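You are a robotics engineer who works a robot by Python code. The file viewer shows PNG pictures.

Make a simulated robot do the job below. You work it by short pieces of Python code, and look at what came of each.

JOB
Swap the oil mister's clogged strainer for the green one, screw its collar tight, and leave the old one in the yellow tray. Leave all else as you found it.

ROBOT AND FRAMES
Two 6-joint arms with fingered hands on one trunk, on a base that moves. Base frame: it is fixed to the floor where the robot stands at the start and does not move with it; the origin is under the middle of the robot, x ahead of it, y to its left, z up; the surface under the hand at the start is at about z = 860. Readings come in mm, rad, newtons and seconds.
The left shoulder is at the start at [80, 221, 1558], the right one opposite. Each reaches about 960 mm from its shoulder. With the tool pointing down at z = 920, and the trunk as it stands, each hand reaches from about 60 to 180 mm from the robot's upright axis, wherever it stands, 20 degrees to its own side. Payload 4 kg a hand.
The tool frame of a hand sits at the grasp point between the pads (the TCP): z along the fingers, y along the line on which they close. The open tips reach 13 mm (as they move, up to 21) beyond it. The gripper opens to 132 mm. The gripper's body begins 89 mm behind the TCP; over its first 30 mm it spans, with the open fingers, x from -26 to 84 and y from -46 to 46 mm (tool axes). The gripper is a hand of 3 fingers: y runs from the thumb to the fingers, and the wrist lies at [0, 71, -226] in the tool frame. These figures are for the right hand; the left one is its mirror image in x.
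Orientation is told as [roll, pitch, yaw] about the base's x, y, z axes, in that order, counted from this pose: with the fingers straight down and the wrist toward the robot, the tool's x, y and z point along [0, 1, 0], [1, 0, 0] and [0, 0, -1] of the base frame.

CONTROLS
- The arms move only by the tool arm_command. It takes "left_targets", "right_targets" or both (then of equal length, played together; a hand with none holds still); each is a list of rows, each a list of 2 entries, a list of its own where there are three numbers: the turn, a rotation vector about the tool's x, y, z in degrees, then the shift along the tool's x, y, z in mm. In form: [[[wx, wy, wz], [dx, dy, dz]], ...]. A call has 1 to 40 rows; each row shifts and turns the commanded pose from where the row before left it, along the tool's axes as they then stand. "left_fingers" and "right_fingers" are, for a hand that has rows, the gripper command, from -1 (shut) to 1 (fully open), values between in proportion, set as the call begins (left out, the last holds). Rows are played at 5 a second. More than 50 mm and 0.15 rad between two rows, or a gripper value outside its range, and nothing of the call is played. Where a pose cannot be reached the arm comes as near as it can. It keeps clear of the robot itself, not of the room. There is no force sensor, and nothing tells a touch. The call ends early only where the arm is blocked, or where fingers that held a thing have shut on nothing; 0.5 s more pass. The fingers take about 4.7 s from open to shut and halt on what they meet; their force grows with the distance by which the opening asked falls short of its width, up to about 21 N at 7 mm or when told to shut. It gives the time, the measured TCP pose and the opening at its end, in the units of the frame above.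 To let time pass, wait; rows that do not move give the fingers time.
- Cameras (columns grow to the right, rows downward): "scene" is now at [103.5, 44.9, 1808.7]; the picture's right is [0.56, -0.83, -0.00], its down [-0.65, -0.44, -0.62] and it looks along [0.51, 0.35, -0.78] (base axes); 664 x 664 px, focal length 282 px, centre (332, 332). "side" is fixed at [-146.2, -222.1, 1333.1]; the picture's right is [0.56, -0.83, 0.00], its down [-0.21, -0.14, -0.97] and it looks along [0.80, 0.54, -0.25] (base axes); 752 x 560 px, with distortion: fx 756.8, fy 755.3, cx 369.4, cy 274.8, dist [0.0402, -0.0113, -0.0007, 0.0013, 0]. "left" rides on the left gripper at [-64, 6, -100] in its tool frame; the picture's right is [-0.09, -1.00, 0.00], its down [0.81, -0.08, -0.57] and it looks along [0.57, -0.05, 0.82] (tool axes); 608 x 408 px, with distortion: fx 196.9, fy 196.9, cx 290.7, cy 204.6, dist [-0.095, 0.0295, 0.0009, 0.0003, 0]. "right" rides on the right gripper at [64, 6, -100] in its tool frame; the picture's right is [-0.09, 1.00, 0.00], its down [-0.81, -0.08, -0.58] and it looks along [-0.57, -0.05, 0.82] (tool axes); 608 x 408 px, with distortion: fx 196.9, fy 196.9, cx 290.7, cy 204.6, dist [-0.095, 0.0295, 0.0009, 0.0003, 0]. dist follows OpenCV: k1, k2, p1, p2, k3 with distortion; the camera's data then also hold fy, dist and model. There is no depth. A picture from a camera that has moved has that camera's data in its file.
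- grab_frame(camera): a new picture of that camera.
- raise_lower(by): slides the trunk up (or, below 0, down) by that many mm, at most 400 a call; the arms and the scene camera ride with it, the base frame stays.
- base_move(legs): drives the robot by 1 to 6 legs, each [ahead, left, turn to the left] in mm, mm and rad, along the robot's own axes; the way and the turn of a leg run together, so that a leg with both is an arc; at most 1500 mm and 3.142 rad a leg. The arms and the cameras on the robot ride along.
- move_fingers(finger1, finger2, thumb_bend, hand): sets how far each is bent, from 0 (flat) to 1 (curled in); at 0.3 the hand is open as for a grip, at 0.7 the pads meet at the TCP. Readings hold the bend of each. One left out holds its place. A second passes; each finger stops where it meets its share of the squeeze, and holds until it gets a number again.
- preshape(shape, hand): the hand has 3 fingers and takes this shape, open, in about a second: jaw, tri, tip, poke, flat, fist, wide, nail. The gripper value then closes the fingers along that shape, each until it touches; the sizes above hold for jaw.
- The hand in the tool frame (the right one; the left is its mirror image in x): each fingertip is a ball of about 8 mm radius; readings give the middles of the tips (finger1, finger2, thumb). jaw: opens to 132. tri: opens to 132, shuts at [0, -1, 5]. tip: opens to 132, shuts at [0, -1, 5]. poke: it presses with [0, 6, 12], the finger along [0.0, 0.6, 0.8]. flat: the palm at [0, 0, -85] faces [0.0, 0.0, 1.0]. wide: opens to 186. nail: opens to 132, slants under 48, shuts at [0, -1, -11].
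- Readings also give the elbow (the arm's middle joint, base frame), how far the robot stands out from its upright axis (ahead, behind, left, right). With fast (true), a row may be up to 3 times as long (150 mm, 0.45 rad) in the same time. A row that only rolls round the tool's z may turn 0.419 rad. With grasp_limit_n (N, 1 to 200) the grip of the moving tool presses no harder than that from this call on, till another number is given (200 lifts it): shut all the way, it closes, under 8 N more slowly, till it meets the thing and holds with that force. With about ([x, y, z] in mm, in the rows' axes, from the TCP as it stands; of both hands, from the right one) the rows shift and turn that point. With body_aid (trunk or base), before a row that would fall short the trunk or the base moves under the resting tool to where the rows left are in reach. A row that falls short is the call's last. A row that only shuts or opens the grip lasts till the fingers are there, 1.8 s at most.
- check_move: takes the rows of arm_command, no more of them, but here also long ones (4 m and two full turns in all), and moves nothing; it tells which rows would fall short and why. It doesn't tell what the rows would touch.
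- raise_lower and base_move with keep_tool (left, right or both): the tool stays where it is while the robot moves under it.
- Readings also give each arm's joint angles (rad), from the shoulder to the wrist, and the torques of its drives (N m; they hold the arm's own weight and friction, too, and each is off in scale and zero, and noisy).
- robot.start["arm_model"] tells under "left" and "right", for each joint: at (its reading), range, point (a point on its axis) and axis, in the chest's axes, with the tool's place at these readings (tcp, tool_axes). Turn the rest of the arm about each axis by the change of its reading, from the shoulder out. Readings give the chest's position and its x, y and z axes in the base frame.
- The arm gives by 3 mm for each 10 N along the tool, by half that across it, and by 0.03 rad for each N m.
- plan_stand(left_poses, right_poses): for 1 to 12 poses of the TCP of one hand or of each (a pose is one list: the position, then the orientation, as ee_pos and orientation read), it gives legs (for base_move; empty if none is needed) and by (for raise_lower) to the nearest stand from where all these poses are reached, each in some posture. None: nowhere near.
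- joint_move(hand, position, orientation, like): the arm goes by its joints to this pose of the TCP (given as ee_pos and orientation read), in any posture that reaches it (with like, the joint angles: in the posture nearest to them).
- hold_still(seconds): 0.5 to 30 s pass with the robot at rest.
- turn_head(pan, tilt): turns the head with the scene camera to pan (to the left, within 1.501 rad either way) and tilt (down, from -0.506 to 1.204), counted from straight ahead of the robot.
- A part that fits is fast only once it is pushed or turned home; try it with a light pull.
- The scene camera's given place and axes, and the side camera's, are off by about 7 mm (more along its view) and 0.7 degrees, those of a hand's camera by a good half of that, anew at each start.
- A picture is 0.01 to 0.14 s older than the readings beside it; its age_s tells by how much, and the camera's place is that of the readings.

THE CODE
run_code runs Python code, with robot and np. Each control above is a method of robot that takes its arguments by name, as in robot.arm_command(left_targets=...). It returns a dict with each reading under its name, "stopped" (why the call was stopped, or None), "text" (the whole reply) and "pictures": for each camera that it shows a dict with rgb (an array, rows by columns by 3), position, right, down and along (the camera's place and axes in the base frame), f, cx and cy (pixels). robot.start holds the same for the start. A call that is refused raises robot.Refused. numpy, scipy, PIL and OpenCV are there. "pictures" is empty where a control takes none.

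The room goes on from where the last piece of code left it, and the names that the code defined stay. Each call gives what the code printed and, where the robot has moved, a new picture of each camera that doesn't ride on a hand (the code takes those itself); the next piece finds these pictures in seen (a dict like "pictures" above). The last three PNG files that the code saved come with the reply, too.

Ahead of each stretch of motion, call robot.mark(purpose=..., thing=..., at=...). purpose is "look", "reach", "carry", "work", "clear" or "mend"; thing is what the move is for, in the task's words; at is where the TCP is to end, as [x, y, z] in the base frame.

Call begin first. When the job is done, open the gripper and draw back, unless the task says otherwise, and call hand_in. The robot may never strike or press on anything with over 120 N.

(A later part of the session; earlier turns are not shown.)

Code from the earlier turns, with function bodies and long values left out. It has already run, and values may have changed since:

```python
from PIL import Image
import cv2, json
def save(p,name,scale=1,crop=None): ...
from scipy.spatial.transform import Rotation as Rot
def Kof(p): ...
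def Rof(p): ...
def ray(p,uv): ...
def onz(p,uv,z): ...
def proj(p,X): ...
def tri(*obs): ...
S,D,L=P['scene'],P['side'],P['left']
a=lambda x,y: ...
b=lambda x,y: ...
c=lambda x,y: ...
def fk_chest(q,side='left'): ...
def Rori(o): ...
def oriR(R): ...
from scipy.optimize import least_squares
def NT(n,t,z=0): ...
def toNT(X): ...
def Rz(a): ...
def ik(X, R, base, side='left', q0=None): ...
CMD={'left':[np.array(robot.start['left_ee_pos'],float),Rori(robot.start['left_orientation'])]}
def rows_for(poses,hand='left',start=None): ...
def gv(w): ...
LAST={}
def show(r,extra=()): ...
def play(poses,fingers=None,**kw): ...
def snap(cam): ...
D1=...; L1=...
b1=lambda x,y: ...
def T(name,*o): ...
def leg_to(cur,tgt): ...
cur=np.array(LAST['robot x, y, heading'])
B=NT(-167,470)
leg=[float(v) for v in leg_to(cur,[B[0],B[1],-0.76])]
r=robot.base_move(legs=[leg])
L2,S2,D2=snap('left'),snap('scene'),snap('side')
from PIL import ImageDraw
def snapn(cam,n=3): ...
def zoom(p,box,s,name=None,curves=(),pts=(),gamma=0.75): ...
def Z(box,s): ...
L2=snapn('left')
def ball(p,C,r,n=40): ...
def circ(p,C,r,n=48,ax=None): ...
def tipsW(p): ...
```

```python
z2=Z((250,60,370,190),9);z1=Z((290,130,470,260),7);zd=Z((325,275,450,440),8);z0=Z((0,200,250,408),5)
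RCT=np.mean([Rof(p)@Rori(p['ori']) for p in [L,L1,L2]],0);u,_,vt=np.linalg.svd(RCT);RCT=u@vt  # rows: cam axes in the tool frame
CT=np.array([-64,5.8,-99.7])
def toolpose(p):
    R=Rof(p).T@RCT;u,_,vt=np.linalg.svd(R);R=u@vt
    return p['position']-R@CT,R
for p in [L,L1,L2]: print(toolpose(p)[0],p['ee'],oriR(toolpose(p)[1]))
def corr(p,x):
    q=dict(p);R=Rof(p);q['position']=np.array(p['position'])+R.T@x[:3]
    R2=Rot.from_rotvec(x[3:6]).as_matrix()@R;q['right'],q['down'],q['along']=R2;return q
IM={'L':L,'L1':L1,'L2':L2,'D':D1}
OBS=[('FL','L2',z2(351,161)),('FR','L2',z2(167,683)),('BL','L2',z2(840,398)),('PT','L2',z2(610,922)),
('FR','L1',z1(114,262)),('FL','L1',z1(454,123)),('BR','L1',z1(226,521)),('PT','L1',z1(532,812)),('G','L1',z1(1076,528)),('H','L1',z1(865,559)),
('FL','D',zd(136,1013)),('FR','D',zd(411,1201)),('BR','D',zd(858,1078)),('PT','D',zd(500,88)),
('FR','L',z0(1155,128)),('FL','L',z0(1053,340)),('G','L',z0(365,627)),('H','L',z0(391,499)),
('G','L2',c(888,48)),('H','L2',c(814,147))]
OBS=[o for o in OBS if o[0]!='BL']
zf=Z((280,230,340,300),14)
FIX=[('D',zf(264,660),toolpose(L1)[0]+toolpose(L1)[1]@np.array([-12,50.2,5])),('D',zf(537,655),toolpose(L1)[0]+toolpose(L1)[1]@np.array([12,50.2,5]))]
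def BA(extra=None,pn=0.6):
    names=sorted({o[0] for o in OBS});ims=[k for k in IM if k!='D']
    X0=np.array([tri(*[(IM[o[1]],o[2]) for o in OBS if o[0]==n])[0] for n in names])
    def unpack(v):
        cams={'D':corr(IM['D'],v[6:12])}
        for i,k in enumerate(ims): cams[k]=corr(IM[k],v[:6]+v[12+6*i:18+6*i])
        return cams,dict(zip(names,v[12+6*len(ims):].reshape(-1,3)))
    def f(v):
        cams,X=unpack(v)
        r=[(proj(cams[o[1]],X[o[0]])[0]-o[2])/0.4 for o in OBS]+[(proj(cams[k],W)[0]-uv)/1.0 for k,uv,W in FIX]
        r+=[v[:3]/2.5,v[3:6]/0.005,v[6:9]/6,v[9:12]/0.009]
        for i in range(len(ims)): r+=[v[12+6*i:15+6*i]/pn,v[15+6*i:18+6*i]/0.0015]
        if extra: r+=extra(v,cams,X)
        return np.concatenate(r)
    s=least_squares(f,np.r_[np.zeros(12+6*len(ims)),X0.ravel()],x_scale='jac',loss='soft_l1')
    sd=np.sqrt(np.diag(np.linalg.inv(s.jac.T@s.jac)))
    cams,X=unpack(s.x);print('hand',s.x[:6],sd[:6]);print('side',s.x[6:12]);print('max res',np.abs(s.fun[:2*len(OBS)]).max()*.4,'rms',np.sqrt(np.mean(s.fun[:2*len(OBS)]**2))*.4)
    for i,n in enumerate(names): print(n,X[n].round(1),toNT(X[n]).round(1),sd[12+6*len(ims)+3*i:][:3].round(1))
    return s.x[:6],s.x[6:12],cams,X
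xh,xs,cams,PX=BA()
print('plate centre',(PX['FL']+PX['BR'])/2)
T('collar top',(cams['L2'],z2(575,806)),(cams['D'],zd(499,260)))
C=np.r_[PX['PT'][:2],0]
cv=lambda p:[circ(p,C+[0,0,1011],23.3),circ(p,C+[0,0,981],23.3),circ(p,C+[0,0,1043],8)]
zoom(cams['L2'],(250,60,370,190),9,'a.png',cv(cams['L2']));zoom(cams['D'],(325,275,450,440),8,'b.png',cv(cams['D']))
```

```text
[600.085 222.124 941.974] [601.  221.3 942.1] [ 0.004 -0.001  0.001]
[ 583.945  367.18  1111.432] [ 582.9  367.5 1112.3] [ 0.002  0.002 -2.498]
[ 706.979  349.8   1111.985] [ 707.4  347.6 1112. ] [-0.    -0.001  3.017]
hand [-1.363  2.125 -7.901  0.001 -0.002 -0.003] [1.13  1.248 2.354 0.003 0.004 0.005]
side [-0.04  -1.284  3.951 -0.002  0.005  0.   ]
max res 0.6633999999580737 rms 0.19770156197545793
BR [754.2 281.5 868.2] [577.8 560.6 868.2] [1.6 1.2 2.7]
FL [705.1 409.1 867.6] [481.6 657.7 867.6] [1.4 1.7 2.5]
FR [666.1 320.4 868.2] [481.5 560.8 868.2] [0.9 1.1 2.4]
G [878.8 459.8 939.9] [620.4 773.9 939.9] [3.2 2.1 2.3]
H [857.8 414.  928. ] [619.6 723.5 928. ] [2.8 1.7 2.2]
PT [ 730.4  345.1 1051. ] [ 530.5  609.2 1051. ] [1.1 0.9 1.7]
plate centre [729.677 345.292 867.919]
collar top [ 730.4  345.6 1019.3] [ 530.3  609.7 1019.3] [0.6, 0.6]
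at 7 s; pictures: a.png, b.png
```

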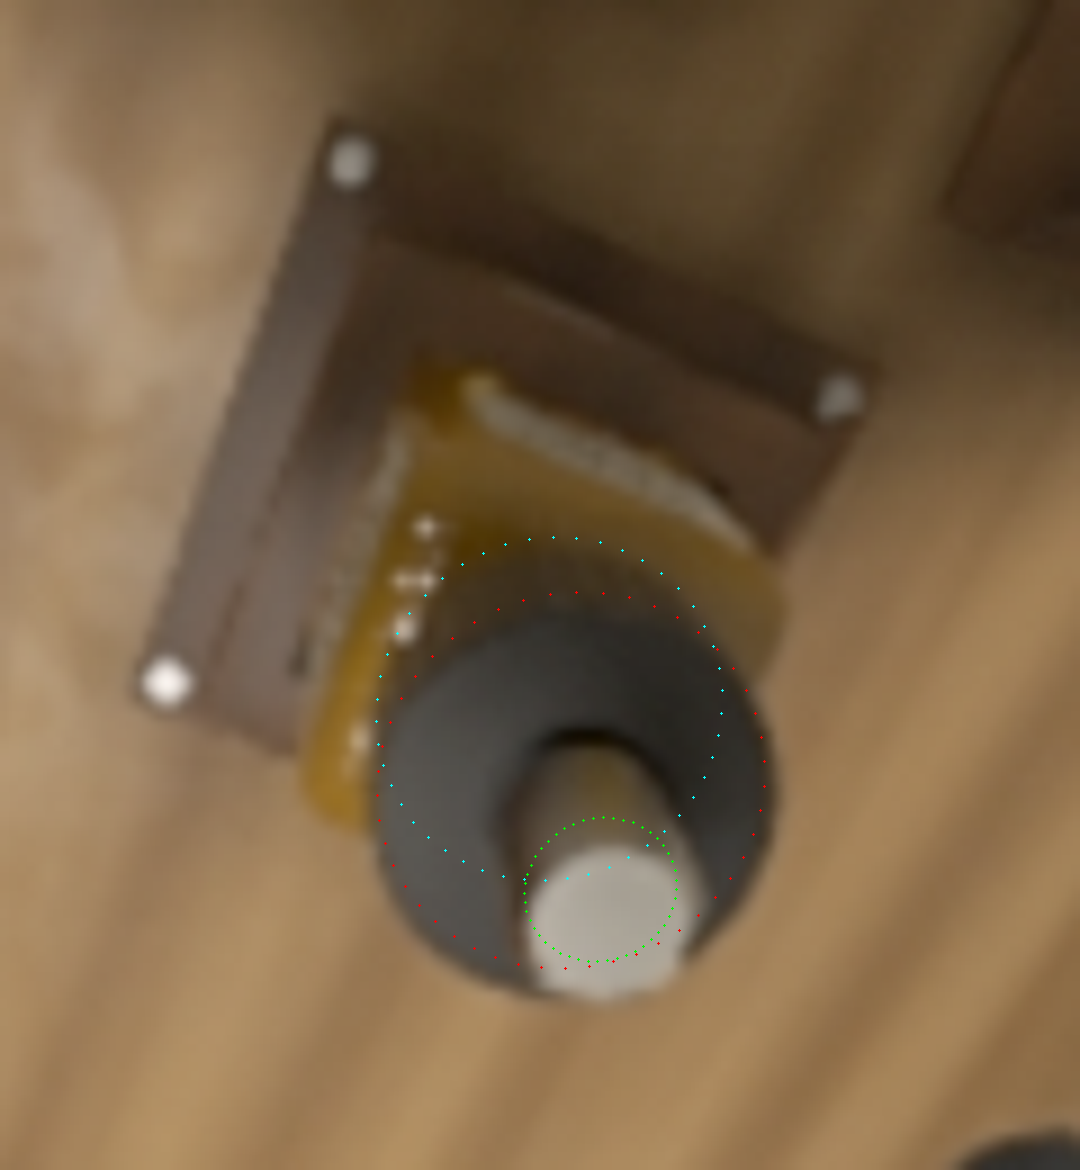

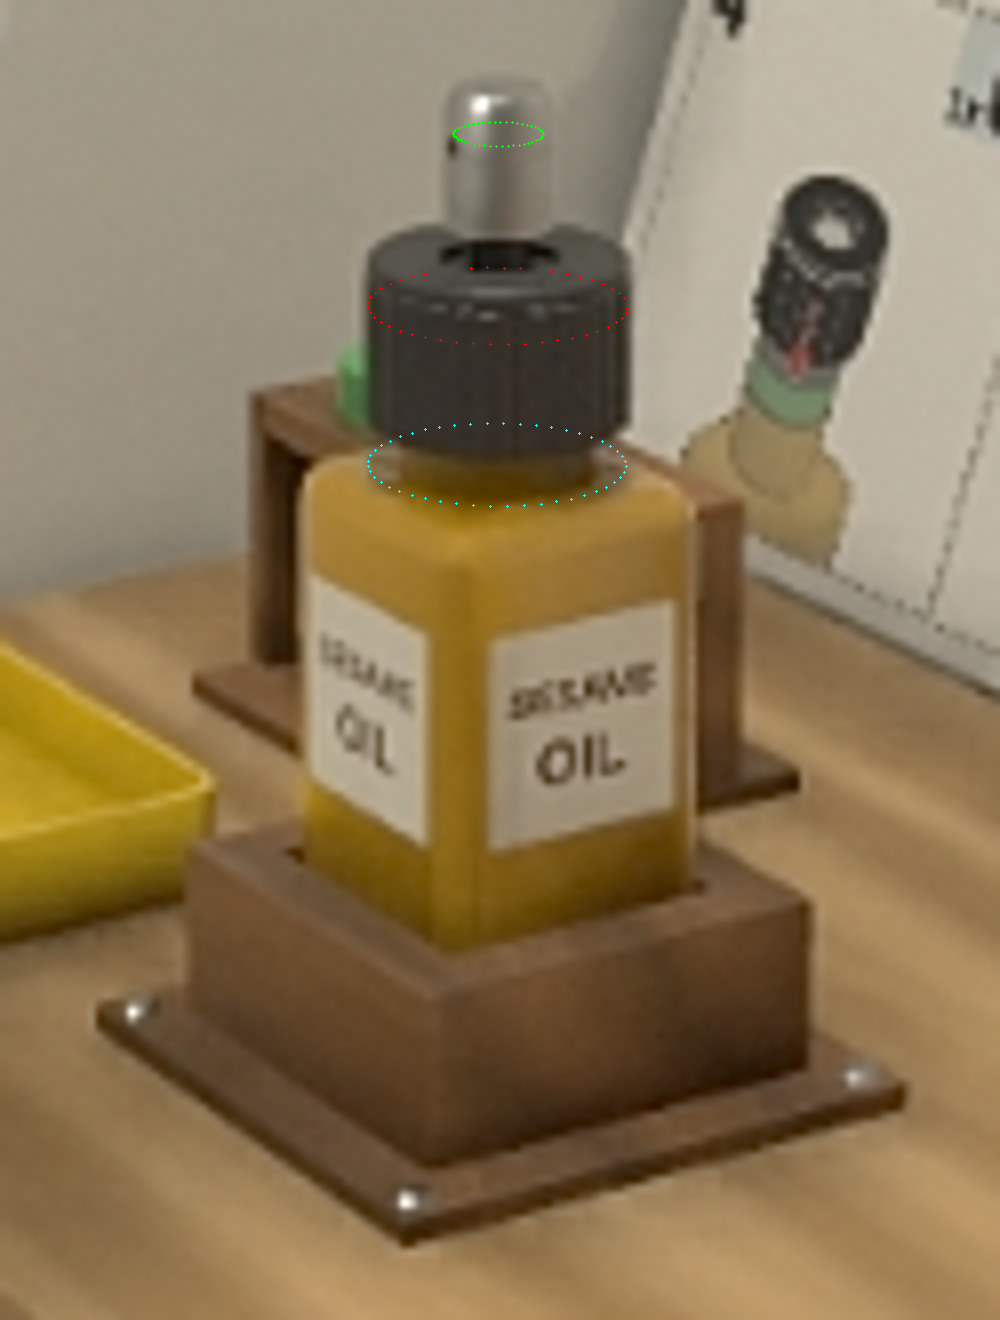

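```python
MC=np.array([730.3,345.3])
def Ry_(deg): return Rori([0,0,np.radians(deg)])
def basenow():
    cp=LAST['chest position'];ax=LAST['chest axes'];return [cp[0]-2,cp[1],np.arctan2(ax[0][1],ax[0][0]),cp[2]]
print(LAST['chest axes'],basenow())
bs=basenow();sh=np.array([bs[0]+2,bs[1],0])+Rz(bs[2])@np.array([74,220.8,0]);d=MC-sh[:2];AP=np.degrees(np.arctan2(d[1],d[0]));print(toNT(sh),np.linalg.norm(d),AP)
p,Rq,_=fk_chest(LAST['left_joint angles']);print('fk',np.array(LAST['chest position'])+np.array(LAST['chest axes']).T@p)
for y in [-170,-165,-160,-90,-45,-30,-15,0,15,30,45,90,160,165,170]:
    q,e,m=ik([*MC,1010],Ry_(AP+y),bs,q0=[.2,.5,0,1,0,-1.5,np.radians(y)]);print(y,q.round(2),round(e,1),round(m,2))
def line(X1,y1,n,X0=None,y0=None,ease=True):
    X0=CMD['left'][0] if X0 is None else np.array(X0,float);y0=YAW[0] if y0 is None else y0
    out=[]
    for k in range(1,n+1):
        s=k/n
        if ease: s=s*s*(3-2*s)
        out.append((X0+(np.array(X1,float)-X0)*s,Ry_(y0+(y1-y0)*s)))
    return out
YAW=[np.degrees(3.018-2*np.pi)]
ps=line([*MC,1010],AP-165,8)+line([*MC,1012],AP+165,30,[*MC,1010],AP-165,False)
print(robot.check_move(left_targets=rows_for(ps))['text'])
```

```text
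[[0.7188, -0.6953, -0.0038], [0.6953, 0.7188, 0.0012], [0.0018, -0.0035, 1.0]] [34.6, 487.2, np.float64(-0.7687813491468226), 1558.2]
[-15.744 642.123   0.   ] 547.0325211096028 -27.094678014232805
fk [ 705.158  351.782 1113.858]
-170 [ 0.27  0.26  0.    1.5  -0.15 -1.08 -2.92] 0.0 0.08
-165 [ 0.26  0.26  0.    1.5  -0.22 -1.1  -2.81] 0.0 0.19
-160 [ 0.25  0.27  0.    1.49 -0.28 -1.12 -2.7 ] 0.0 0.3
-90 [ 0.17  0.48  0.    1.18 -0.7  -1.72 -1.53] 0.0 0.29
-45 [ 0.21  0.65  0.    0.89 -0.49 -2.06 -0.82] 0.0 -0.05
-30 [ 0.24  0.69  0.    0.81 -0.35 -2.12 -0.55] 0.0 -0.11
-15 [ 0.27  0.72  0.    0.75 -0.18 -2.16 -0.28] 0.0 -0.15
0 [ 0.3   0.74  0.    0.73 -0.   -2.17 -0.  ] 0.0 -0.16
15 [ 0.33  0.72  0.    0.75  0.18 -2.16  0.28] 0.0 -0.15
30 [ 0.35  0.69  0.    0.81  0.34 -2.12  0.55] 0.0 -0.11
45 [ 0.38  0.65  0.    0.89  0.49 -2.06  0.82] 0.0 -0.05
90 [ 0.43  0.48  0.    1.18  0.7  -1.72  1.53] 0.0 0.29
160 [ 0.35  0.27  0.    1.49  0.28 -1.12  2.7 ] 0.0 0.3
165 [ 0.34  0.26  0.    1.5   0.21 -1.1   2.81] 0.0 0.19
170 [ 0.32  0.26  0.    1.5   0.15 -1.08  2.92] 0.0 0.08
left hand would fall short: row 19, 20, 21, 22, 23, 24, 25, 26, 27, 28, 29, 30, 31, 32 (row 19: joint 5 at its end (1 is at the shoulder); short by 1.0 mm and 0.192 rad; another posture of the arm reaches the last pose; with body_aid the robot looks for a place from which the rows are in reach)
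left fingertips at the last pose, as now bent (base frame): [[701.0, 391.0, 1008.0], [685.0, 373.0, 1008.0], [768.0, 314.0, 1009.0]]
at 7 s; pictures: scene, side
```

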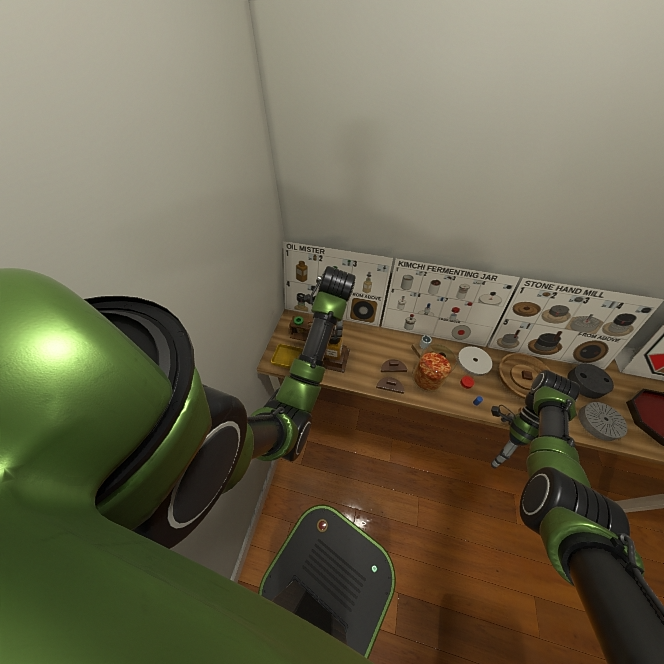

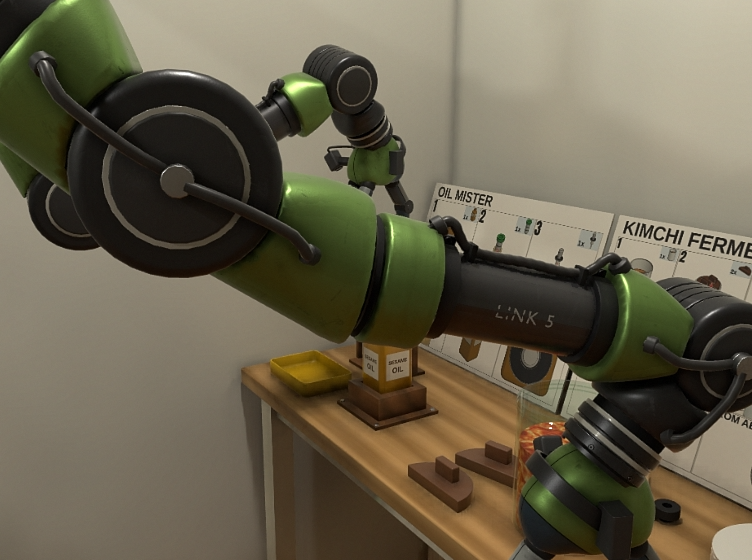

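```python
print(LAST['trunk travel left (down, up)'])
def ik2(X,R,dz=0,side='left',q0=None,dxy=(0,0)):
    A=np.array(LAST['chest axes']);u,_,vt=np.linalg.svd(A);A=u@vt
    Xc=A@(np.array(X)-np.array(LAST['chest position'])-[dxy[0],dxy[1],dz])
    if q0 is None:
        y=oriR(A@R)[2]-np.arctan2(Xc[1]-220.8,Xc[0]-74);y=(y+np.pi)%(2*np.pi)-np.pi;q0=[.3,.5,0,1,0,-1.5,y]
    return ik(Xc,A@R,[-2,0,0,0],side,q0)
for dz in [0,20,29]:
    print('dz',dz)
    for y in [-55,-45,-30,-15,0]:
        q,e,m=ik2([*MC,1010],Ry_(AP+y),dz);print('  collar',y,q.round(2),round(e,1),round(m,3))
    for nm,X in [('green',[878.8,459.8,940]),('hole',[857.8,414,975]),('tray',NT(505,790,920)),('table',NT(560,490,882))]:
        for y in [-150,-170,-180]:
            q,e,m=ik2(X,Ry_(y),dz);print('  ',nm,y,q.round(2),round(e,1),round(m,2))
```

```text
[-811.0, 29.0]
dz 0
  collar -55 [ 0.2   0.62  0.    0.95 -0.56 -2.   -0.99] 0.0 0.007
  collar -45 [ 0.21  0.65  0.    0.89 -0.49 -2.06 -0.82] 0.0 -0.051
  collar -30 [ 0.24  0.7   0.    0.81 -0.34 -2.12 -0.55] 0.0 -0.115
  collar -15 [ 0.27  0.73  0.    0.75 -0.18 -2.16 -0.28] 0.0 -0.152
  collar 0 [ 0.3   0.74  0.    0.73  0.   -2.17  0.  ] 0.0 -0.163
   green -150 [ 0.48  0.78  0.    0.45 -0.68 -0.83 -1.96] 0.0 0.41
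   green -170 [ 0.51  0.67  0.    0.64 -0.42 -0.71 -2.48] 0.0 0.53
   green -180 [ 0.53  0.65  0.    0.69 -0.24 -0.66 -2.77] 0.0 0.23
   hole -150 [ 0.4   0.66  0.    0.77 -0.62 -1.04 -2.03] 0.0 0.73
   hole -170 [ 0.43  0.59  0.    0.89 -0.42 -0.9  -2.46] 0.0 0.54
   hole -180 [ 0.45  0.57  0.    0.93 -0.27 -0.84 -2.71] 0.0 0.29
   tray -150 [ 0.54  0.31  0.    1.18 -0.54 -1.01 -2.21] 0.0 0.79
   tray -170 [ 0.59  0.27  0.    1.23 -0.3  -0.86 -2.66] 0.0 0.34
   tray -180 [ 0.61  0.26  0.    1.25 -0.14 -0.82 -2.93] 0.0 0.08
   table -150 [-0.02  0.8   0.    0.21 -0.84 -0.97 -1.35] 6.1 0.18
   table -170 [ 0.    0.63  0.    0.53 -0.75 -0.86 -1.78] 0.0 0.49
   table -180 [ 0.02  0.57  0.    0.64 -0.67 -0.78 -2.  ] 0.0 0.6
dz 20
  collar -55 [ 0.2   0.63  0.    0.87 -0.55 -1.94 -0.95] 0.0 0.065
  collar -45 [ 0.21  0.67  0.    0.8  -0.47 -1.99 -0.78] 0.0 0.013
  collar -30 [ 0.24  0.72  0.    0.71 -0.33 -2.05 -0.52] 0.0 -0.042
  collar -15 [ 0.27  0.76  0.    0.64 -0.17 -2.08 -0.26] 0.0 -0.07
  collar 0 [ 0.3   0.77  0.    0.62  0.   -2.09  0.  ] 0.0 -0.078
   green -150 [ 0.48  0.86  0.    0.21 -0.8  -0.7  -1.8 ] 4.8 0.18
   green -170 [ 0.51  0.74  0.    0.46 -0.49 -0.6  -2.39] 0.0 0.42
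   green -180 [ 0.53  0.7   0.    0.52 -0.28 -0.56 -2.72] 0.0 0.28
   hole -150 [ 0.4   0.69  0.    0.65 -0.65 -0.97 -1.97] 0.0 0.62
   hole -170 [ 0.43  0.61  0.    0.8  -0.44 -0.83 -2.42] 0.0 0.58
   hole -180 [ 0.45  0.59  0.    0.84 -0.29 -0.77 -2.68] 0.0 0.32
   tray -150 [ 0.54  0.32  0.    1.1  -0.57 -0.95 -2.17] 0.0 0.83
   tray -170 [ 0.59  0.28  0.    1.16 -0.32 -0.8  -2.64] 0.0 0.37
   tray -180 [ 0.61  0.27  0.    1.17 -0.15 -0.75 -2.91] 0.0 0.09
   table -150 [-0.01  0.77  0.    0.21 -0.86 -0.92 -1.31] 15.7 0.18
   table -170 [ 0.    0.76  0.    0.21 -0.89 -0.72 -1.58] 3.0 0.18
   table -180 [ 0.02  0.66  0.    0.4  -0.78 -0.67 -1.86] 0.0 0.37
dz 29
  collar -55 [ 0.2   0.64  0.    0.83 -0.54 -1.91 -0.93] 0.0 0.093
  collar -45 [ 0.21  0.68  0.    0.76 -0.46 -1.96 -0.76] 0.0 0.044
  collar -30 [ 0.24  0.73  0.    0.66 -0.32 -2.01 -0.51] 0.0 -0.005
  collar -15 [ 0.27  0.77  0.    0.58 -0.16 -2.03 -0.25] 0.0 -0.027
  collar 0 [ 0.3   0.79  0.    0.55  0.   -2.04  0.  ] 0.0 -0.032
   green -150 [ 0.48  0.85  0.    0.21 -0.81 -0.68 -1.78] 8.9 0.18
   green -170 [ 0.51  0.82  0.    0.26 -0.59 -0.5  -2.28] 0.0 0.22
   green -180 [ 0.53  0.75  0.    0.41 -0.32 -0.49 -2.68] 0.0 0.33
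   hole -150 [ 0.4   0.71  0.    0.58 -0.67 -0.94 -1.94] 0.0 0.55
   hole -170 [ 0.43  0.62  0.    0.75 -0.46 -0.8  -2.4 ] 0.0 0.6
   hole -180 [ 0.45  0.6   0.    0.79 -0.3  -0.74 -2.66] 0.0 0.34
   tray -150 [ 0.54  0.33  0.    1.06 -0.58 -0.92 -2.15] 0.0 0.86
   tray -170 [ 0.59  0.29  0.    1.12 -0.33 -0.77 -2.62] 0.0 0.38
   tray -180 [ 0.61  0.28  0.    1.13 -0.15 -0.72 -2.91] 0.0 0.1
   table -150 [-0.01  0.76  0.    0.21 -0.87 -0.9  -1.29] 20.2 0.18
   table -170 [ 0.    0.75  0.    0.21 -0.91 -0.7  -1.56] 7.7 0.18
   table -180 [ 0.02  0.74  0.    0.21 -0.9  -0.59 -1.72] 2.2 0.18
at 7 s; pictures: none, as the robot has not moved
```

```python
def Rl(deg,lean): return Ry_(deg)@Rot.from_euler('x',np.radians(lean)).as_matrix()
for z in [1007,1010,1015]:
  for lean in [1,2,2.5,3,4]:
    o=[]
    for y in [-45,-30,-15,0]:
        q,e,m=ik2([*MC,z],Rl(AP+y,lean),28.5);o.append((round(float(q[3]),2),round(float(q[5]),3),round(float(e),1)))
    print(z,lean,o)
qR=np.array(LAST['right_joint angles'])
for dq in [0,.12,.16,.2]:
    q=qR.copy();q[1]+=dq;p,R,pts=fk_chest(q,'right');A=np.array(LAST['chest axes']).T;cp=np.array(LAST['chest position'])+[0,0,28.5]
    print(dq,toNT(cp+A@p).round(),proj(D2,cp+pts[3:6]@A.T).round().tolist())
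```

```text
1007 1 [(0.71, -1.953, 0.0), (0.59, -1.993, 0.0), (0.49, -2.004, 0.0), (0.45, -2.002, 0.0)]
1007 2 [(0.67, -1.95, 0.0), (0.53, -1.981, 0.0), (0.4, -1.973, 0.0), (0.32, -1.953, 0.0)]
1007 2.5 [(0.65, -1.948, 0.0), (0.5, -1.972, 0.0), (0.32, -1.944, 0.0), (0.21, -1.902, 0.6)]
1007 3 [(0.63, -1.946, 0.0), (0.46, -1.962, 0.0), (0.21, -1.893, 0.6), (0.21, -1.906, 1.9)]
1007 4 [(0.58, -1.939, 0.0), (0.35, -1.925, 0.0), (0.21, -1.901, 3.2), (0.21, -1.914, 4.6)]
1010 1 [(0.72, -1.964, 0.0), (0.61, -2.007, 0.0), (0.52, -2.022, 0.0), (0.48, -2.023, 0.0)]
1010 2 [(0.69, -1.962, 0.0), (0.56, -1.997, 0.0), (0.44, -1.997, 0.0), (0.38, -1.987, 0.0)]
1010 2.5 [(0.67, -1.961, 0.0), (0.52, -1.99, 0.0), (0.38, -1.978, 0.0), (0.29, -1.948, 0.0)]
1010 3 [(0.65, -1.958, 0.0), (0.49, -1.981, 0.0), (0.29, -1.941, 0.0), (0.21, -1.914, 1.0)]
1010 4 [(0.6, -1.953, 0.0), (0.4, -1.954, 0.0), (0.21, -1.908, 2.2), (0.21, -1.921, 3.6)]
1015 1 [(0.75, -1.982, 0.0), (0.64, -2.03, 0.0), (0.56, -2.049, 0.0), (0.53, -2.053, 0.0)]
1015 2 [(0.72, -1.981, 0.0), (0.59, -2.022, 0.0), (0.49, -2.031, 0.0), (0.45, -2.029, 0.0)]
1015 2.5 [(0.7, -1.98, 0.0), (0.57, -2.016, 0.0), (0.45, -2.018, 0.0), (0.39, -2.01, 0.0)]
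1015 3 [(0.68, -1.978, 0.0), (0.53, -2.009, 0.0), (0.4, -2.0, 0.0), (0.31, -1.977, 0.0)]
1015 4 [(0.64, -1.974, 0.0), (0.46, -1.99, 0.0), (0.21, -1.92, 0.6), (0.21, -1.934, 2.0)]
0 [316.  48. 973.] [[161.0, 107.0], [346.0, 221.0], [694.0, 295.0]]
0.12 [ 382.   24. 1040.] [[217.0, 40.0], [411.0, 138.0], [768.0, 178.0]]
0.16 [ 402.   16. 1063.] [[234.0, 15.0], [430.0, 108.0], [791.0, 137.0]]
0.2 [ 421.    9. 1088.] [[250.0, -10.0], [449.0, 77.0], [814.0, 93.0]]
at 7 s; pictures: none, as the robot has not moved
```

```python
robot.mark(purpose='reach',thing="oil mister's collar",at=[730,345,1006])
r=robot.raise_lower(by=28.5,keep_tool='left');show(r,['right_ee_pos','trunk travel left (down, up)'])
L3=snapn('left');Xt,Rt=toolpose(L3);print(Xt,oriR(Rt))
CMD['left']=[(np.array(r['left_ee_pos'])+Xt)/2,Rori(r['left_orientation'])]
YAW=[np.degrees(r['left_orientation'][2])%360-360]
for z in [1003,1005,1007,1009]:
    ps=line([*MC,z],AP-168,8)+line([*MC,z+3],AP+168,28,[*MC,z],AP-168,False)
    print(z,robot.check_move(left_targets=rows_for(ps))['text'][:260])
for y in [-160,-170,-180,-185]:
    ps=line([878.8,459.8,1000],y,8)+line([878.8,459.8,938],y,6,[878.8,459.8,1000],y)
    print('green',y,robot.check_move(left_targets=rows_for(ps))['text'][:200])
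```

```text
t 8.6 stopped None
  left_ee_pos [708.5, 350.3, 1111.5]
  left_orientation [0.003, -0.001, 3.021]
  left_width 85.3
  left_bend [0.44, 0.44, 0.44]
  left_fingertips [[-12.0, 49.9, 5.6], [12.2, 50.4, 4.6], [-0.4, -51.6, 4.2]]
  left_joint angles [0.23, 0.244, 0.0, 1.751, -0.271, -1.347, -2.751]
  left_joint torques [1.23, 14.64, -0.79, 8.13, -0.46, 0.55, 0.05]
  chest position [37.7, 489.8, 1587.1]
  right_ee_pos [310.7, -82.8, 971.7]
  trunk travel left (down, up) [-839.0, 1.0]
[ 707.244  352.328 1113.157] [0.002 0.001 3.019]
1003 every row is in reach
left fingertips at the last pose, as now bent (base frame): [[699.0, 386.0, 1001.0], [683.0, 367.0, 1001.0], [769.0, 313.0, 1002.0]]
1005 every row is in reach
left fingertips at the last pose, as now bent (base frame): [[699.0, 386.0, 1003.0], [683.0, 367.0, 1003.0], [769.0, 313.0, 1004.0]]
1007 left hand would fall short: row 21, 22, 23, 24 (row 21: joint 5 at its end (1 is at the shoulder); short by 2.0 mm and 0.157 rad; another posture of the arm reaches the last pose; with body_aid the robot looks for a place from which the rows are in reach)
left
1009 left hand would fall short: row 20, 21, 22, 23, 24 (row 20: joint 5 at its end (1 is at the shoulder); short by 2.0 mm and 0.105 rad; another posture of the arm reaches the last pose; with body_aid the robot looks for a place from which the rows are in reach)

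green -160 left hand would fall short: row 14 (row 14: the arm is stretched; short by 6.0 mm and 0.0 rad; the last pose is in reach with the trunk moved by -150.0 mm; with body_aid the robot looks for a place fr
green -170 every row is in reach
left fingertips at the last pose, as now bent (base frame): [[827.0, 462.0, 934.0], [831.0, 439.0, 934.0], [929.0, 468.0, 935.0]]
green -180 every row is in reach
left fingertips at the last pose, as now bent (base frame): [[828.0, 471.0, 934.0], [828.0, 447.0, 934.0], [929.0, 459.0, 935.0]]
green -185 every row is in reach
left fingertips at the last pose, as now bent (base frame): [[830.0, 476.0, 934.0], [828.0, 452.0, 934.0], [929.0, 455.0, 935.0]]
at 9 s; pictures: scene, side
```

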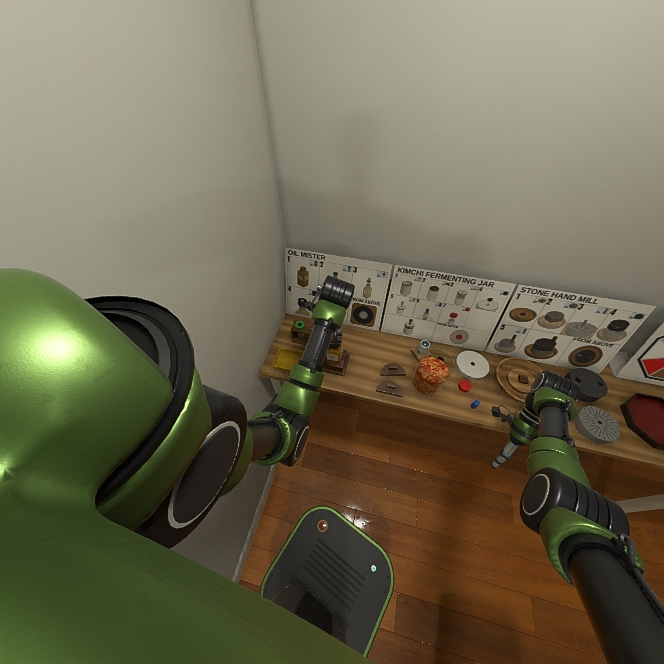

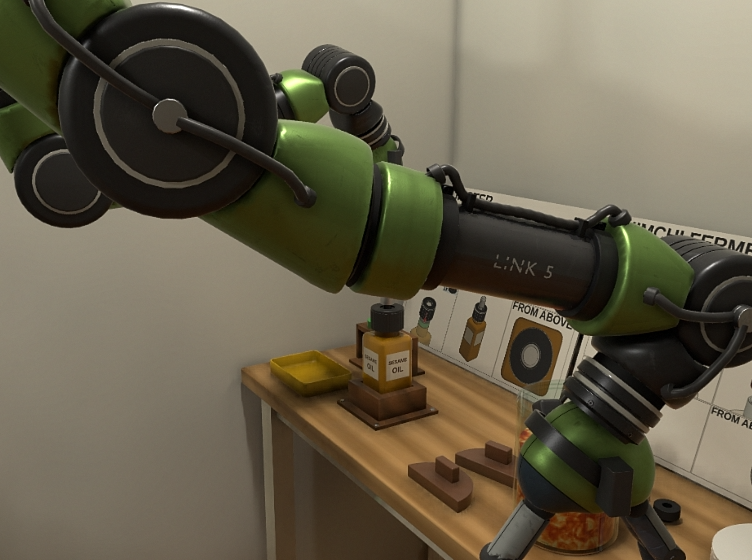

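```python
def shift(pa,pb,box):
    g=lambda p:cv2.GaussianBlur(cv2.cvtColor(p['rgb'],cv2.COLOR_RGB2GRAY).astype(np.float32),(0,0),.7)
    W=np.array([[1,0,box[0]],[0,1,box[1]]],np.float32)
    cc,W=cv2.findTransformECC(g(pa)[box[1]:box[3],box[0]:box[2]],g(pb),W,cv2.MOTION_TRANSLATION,(3,200,1e-6),None,1)
    return W[:,2]-box[:2],cc
for box in [(290,125,340,175),(260,70,300,140),(415,0,470,50),(210,230,280,300),(480,150,600,230)]: print(shift(L2,L3,box))
s,_=shift(L2,L3,(290,125,340,175))
print(onz(corr(L2,xh),z2(575,806),1019.3),onz(corr(L3,xh),np.array(z2(575,806))+s,1019.3))
```

```text
(array([-0.427,  2.616]), 0.9921760466650046)
(array([0.169, 1.554]), 0.9909637323469043)
(array([-0.74,  3.19]), 0.9935807270019014)
(array([0.042, 0.369]), 0.997072984906529)
(array([-1.924,  2.567]), 0.9941083927393026)
[ 729.965  346.558 1019.3  ] [ 730.081  345.564 1019.3  ]
at 9 s; pictures: none, as the robot has not moved
```

```python
MC=np.array([730.2,345.6])
sm=lambda s:(lambda u:u*u*(3-2*u))(float(np.clip(s,0,1)))
def rightposes(dq,dw,n):
    qR=np.array(LAST['right_joint angles']);A=np.array(LAST['chest axes']).T;u,_,vt=np.linalg.svd(A);A=u@vt;cp=np.array(LAST['chest position']);out=[]
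    for k in range(n+1):
        q=qR.copy();q[1]+=dq*sm(k/n);q[5]+=dw*min(1,2*k/n);p,R,_=fk_chest(q,'right');u,_,vt=np.linalg.svd(A@R);out.append((cp+A@p,u@vt))
    return out
n=10;X0=CMD['left'][0];X1=np.array([*MC,1005]);y0=YAW[0];y1=AP-168
ps=[(np.r_[X0[:2]+(X1-X0)[:2]*sm(k/n/.6),X0[2]+(X1-X0)[2]*sm(k/n)],Ry_(y0+(y1-y0)*sm(k/n/.7))) for k in range(1,n+1)]
rp=rightposes(.16,.08,n);rr=rows_for(rp[1:],start=rp[0])
t=robot.check_move(left_targets=rows_for(ps),right_targets=rr)['text'];print(t)
if t.startswith('every'):
    robot.mark(purpose='reach',thing="oil mister's collar",at=X1.tolist())
    r=play(ps,gv(64),right_targets=rr);YAW[0]=y1
    L4=snapn('left');D4=snapn('side');print(toolpose(L4)[0],toNT(r['right_ee_pos']))
    C=np.r_[MC,0]
    cv=lambda p:[circ(p,C+[0,0,1019.3],23.3),circ(p,C+[0,0,989.5],23.5),circ(p,C+[0,0,1051],8)]+[ball(p,W,8) for W in tipsW(L4)]
    zoom(corr(L4,xh),(190,120,400,310),6,'a.png',cv(corr(L4,xh)));zoom(corr(D4,xs),(325,230,450,380),8,'b.png',cv(corr(D4,xs)))
```

```text
every row is in reach
left fingertips at the last pose, as now bent (base frame): [[685.0, 370.0, 1000.0], [678.0, 347.0, 1000.0], [779.0, 332.0, 1001.0]]
right fingertips at the last pose, as now bent (base frame): [[450.0, -202.0, 1074.0], [433.0, -219.0, 1074.0], [337.0, -110.0, 1039.0]]
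t 12.0 stopped None
  left_ee_pos [730.1, 344.2, 1004.7]
  left_orientation [-0.004, -0.002, 2.876]
  left_width 64.2
  left_bend [0.51, 0.51, 0.51]
  left_fingertips [[-12.0, 39.7, 4.6], [12.5, 39.5, 4.8], [-0.2, -41.2, 4.2]]
  left_joint angles [0.26, 0.251, 0.0, 1.428, -0.187, -1.004, -2.857]
  left_joint torques [1.56, 16.1, -1.04, 8.22, -0.34, 0.52, -0.01]
  chest position [37.0, 490.0, 1587.0]
  cmd [ 730.2  345.6 1005. ] [0.    0.    2.878]
[ 728.932  345.259 1005.243] [ 419.405    9.861 1060.5  ]
at 12 s; pictures: scene, side, a.png, b.png
```

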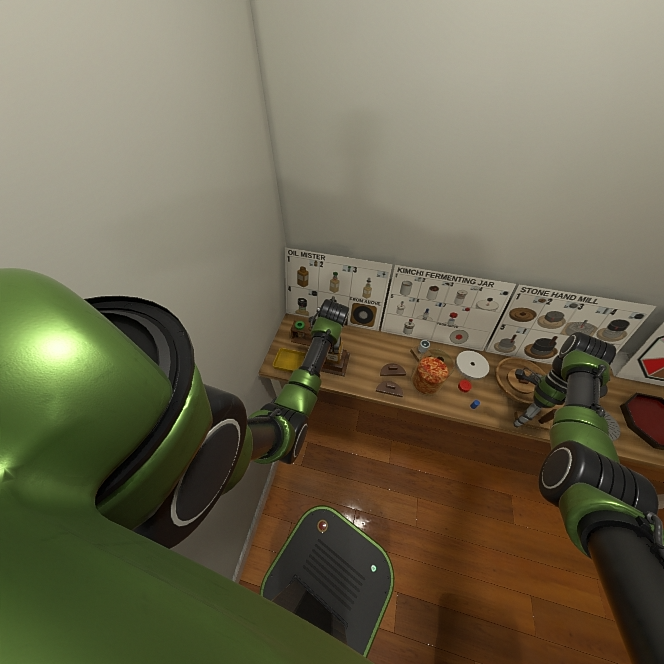

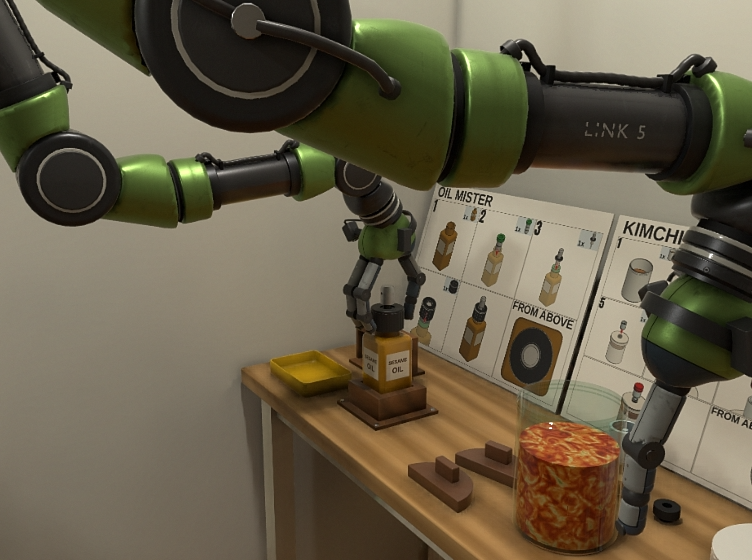

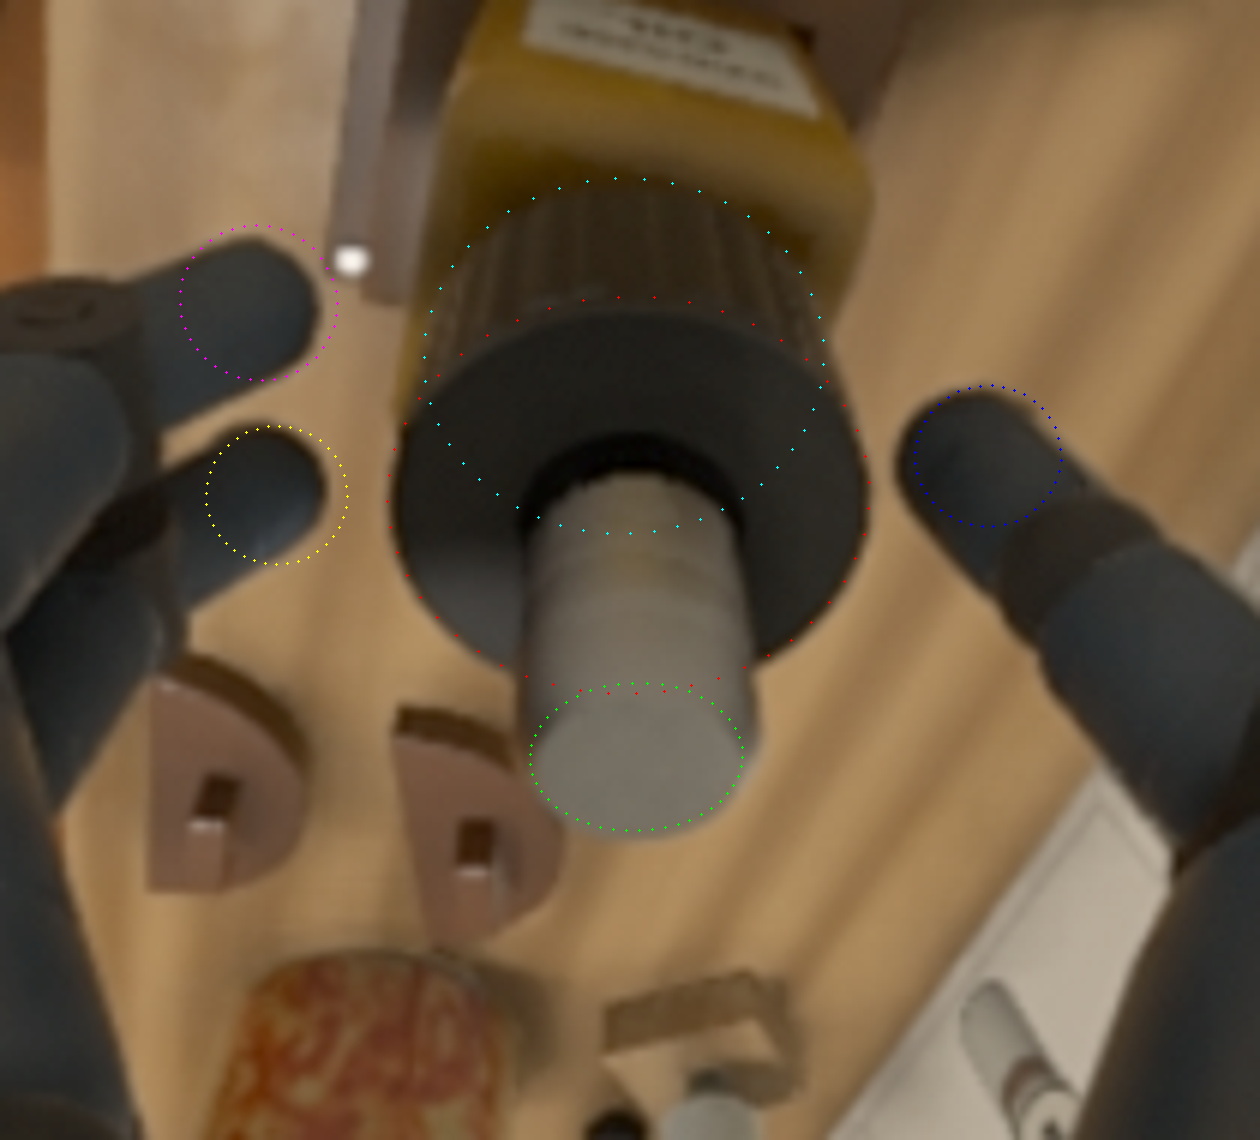

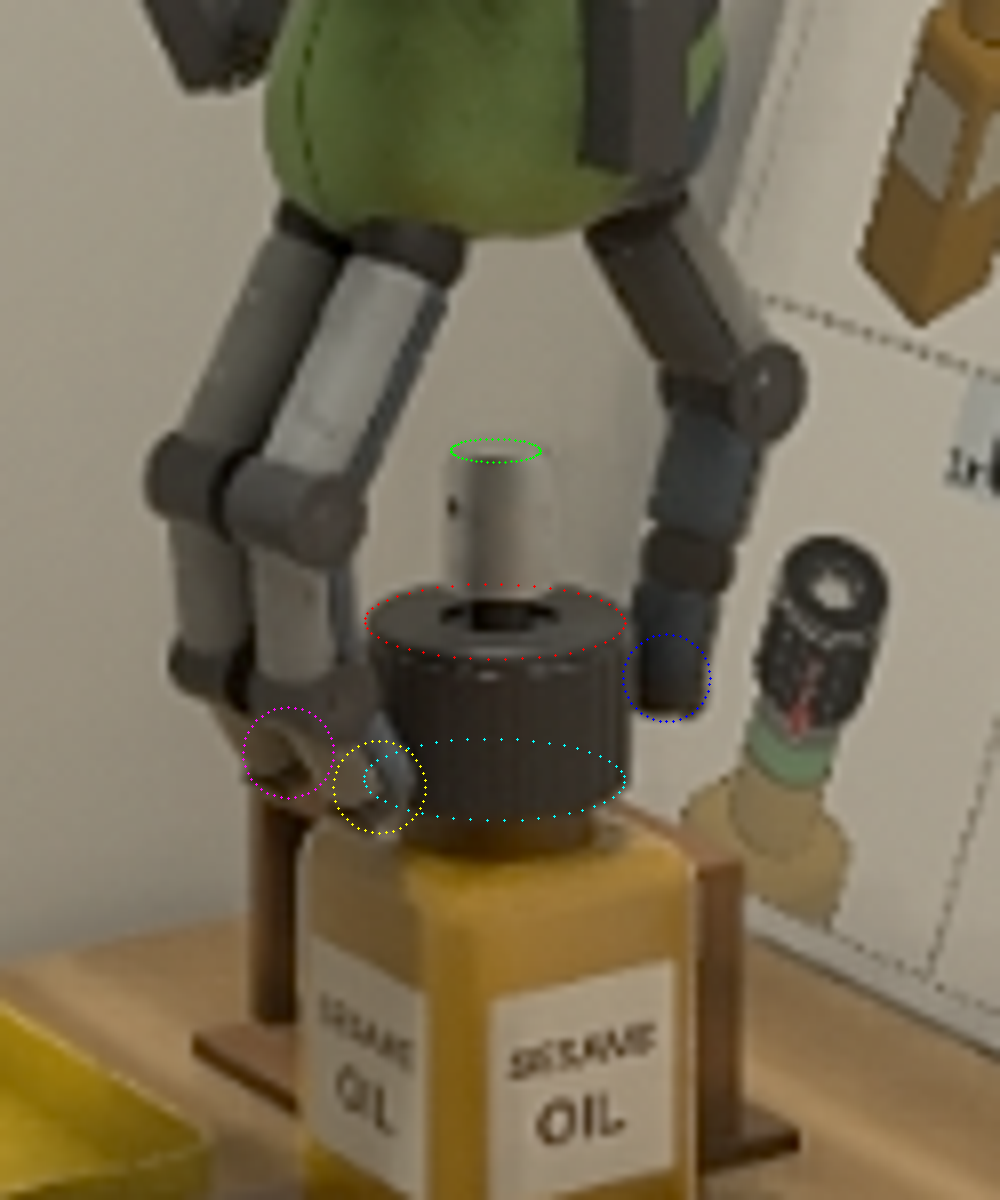

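```python
def toolcam(p):
    q=dict(p);q['position']=CT.copy();q['right'],q['down'],q['along']=RCT;return corr(q,xh)
def rebase(X): CMD['left'][0]=np.array(X,float)
rebase([728.9,345.4,1005.0])
robot.mark(purpose='work',thing="oil mister's collar",at=[730.2,345.6,1005])
r=play(line([*MC,1005],YAW[0],8,ease=False)[-1:]*8,-1)
L5=snapn('left');D5=snapn('side');print(toolpose(L5)[0])
def viewT(p,name,cs,box=(190,120,400,310),s=6,gamma=.7,tips=True):
    q=toolcam(p);return zoom(q,box,s,name,[circ(q,C,rr) for C,rr in cs]+([ball(q,W,8) for W in p['tips']] if tips else []),gamma=gamma)
def viewD(p,name,cs,box=(325,230,450,400),s=7,gamma=.7):
    q=corr(p,xs);return zoom(q,box,s,name,[circ(q,C,rr) for C,rr in cs],gamma=gamma)
viewT(L5,'a.png',[([0,0,-14.3],23.3),([0,0,15.5],23.5),([0,0,-46],8)])
viewD(D5,'b.png',[([*MC,1019.3],23.3)])
print(shift(D1,D5,(366,350,410,385)),shift(D1,D5,(340,395,440,430)))
```

```text
t 13.7 stopped None
  left_ee_pos [731.0, 344.9, 1003.9]
  left_orientation [-0.004, -0.004, 2.876]
  left_width 39.9
  left_bend [0.59, 0.58, 0.58]
  left_fingertips [[-12.2, 26.4, 4.9], [11.6, 28.4, 4.7], [-0.1, -27.7, 3.0]]
  left_joint angles [0.264, 0.255, 0.0, 1.424, -0.185, -1.004, -2.859]
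  left_joint torques [1.41, 16.28, -1.42, 9.08, -0.3, 0.38, -0.12]
  chest position [37.8, 488.5, 1587.7]
  cmd [ 730.2  345.6 1005. ] [0.    0.    2.878]
[ 731.699  345.882 1004.255]
(array([-0.484,  0.197]), 0.6979464479555527) (array([0.057, 0.041]), 0.9720344897134654)
at 14 s; pictures: scene, side, a.png, b.png
```

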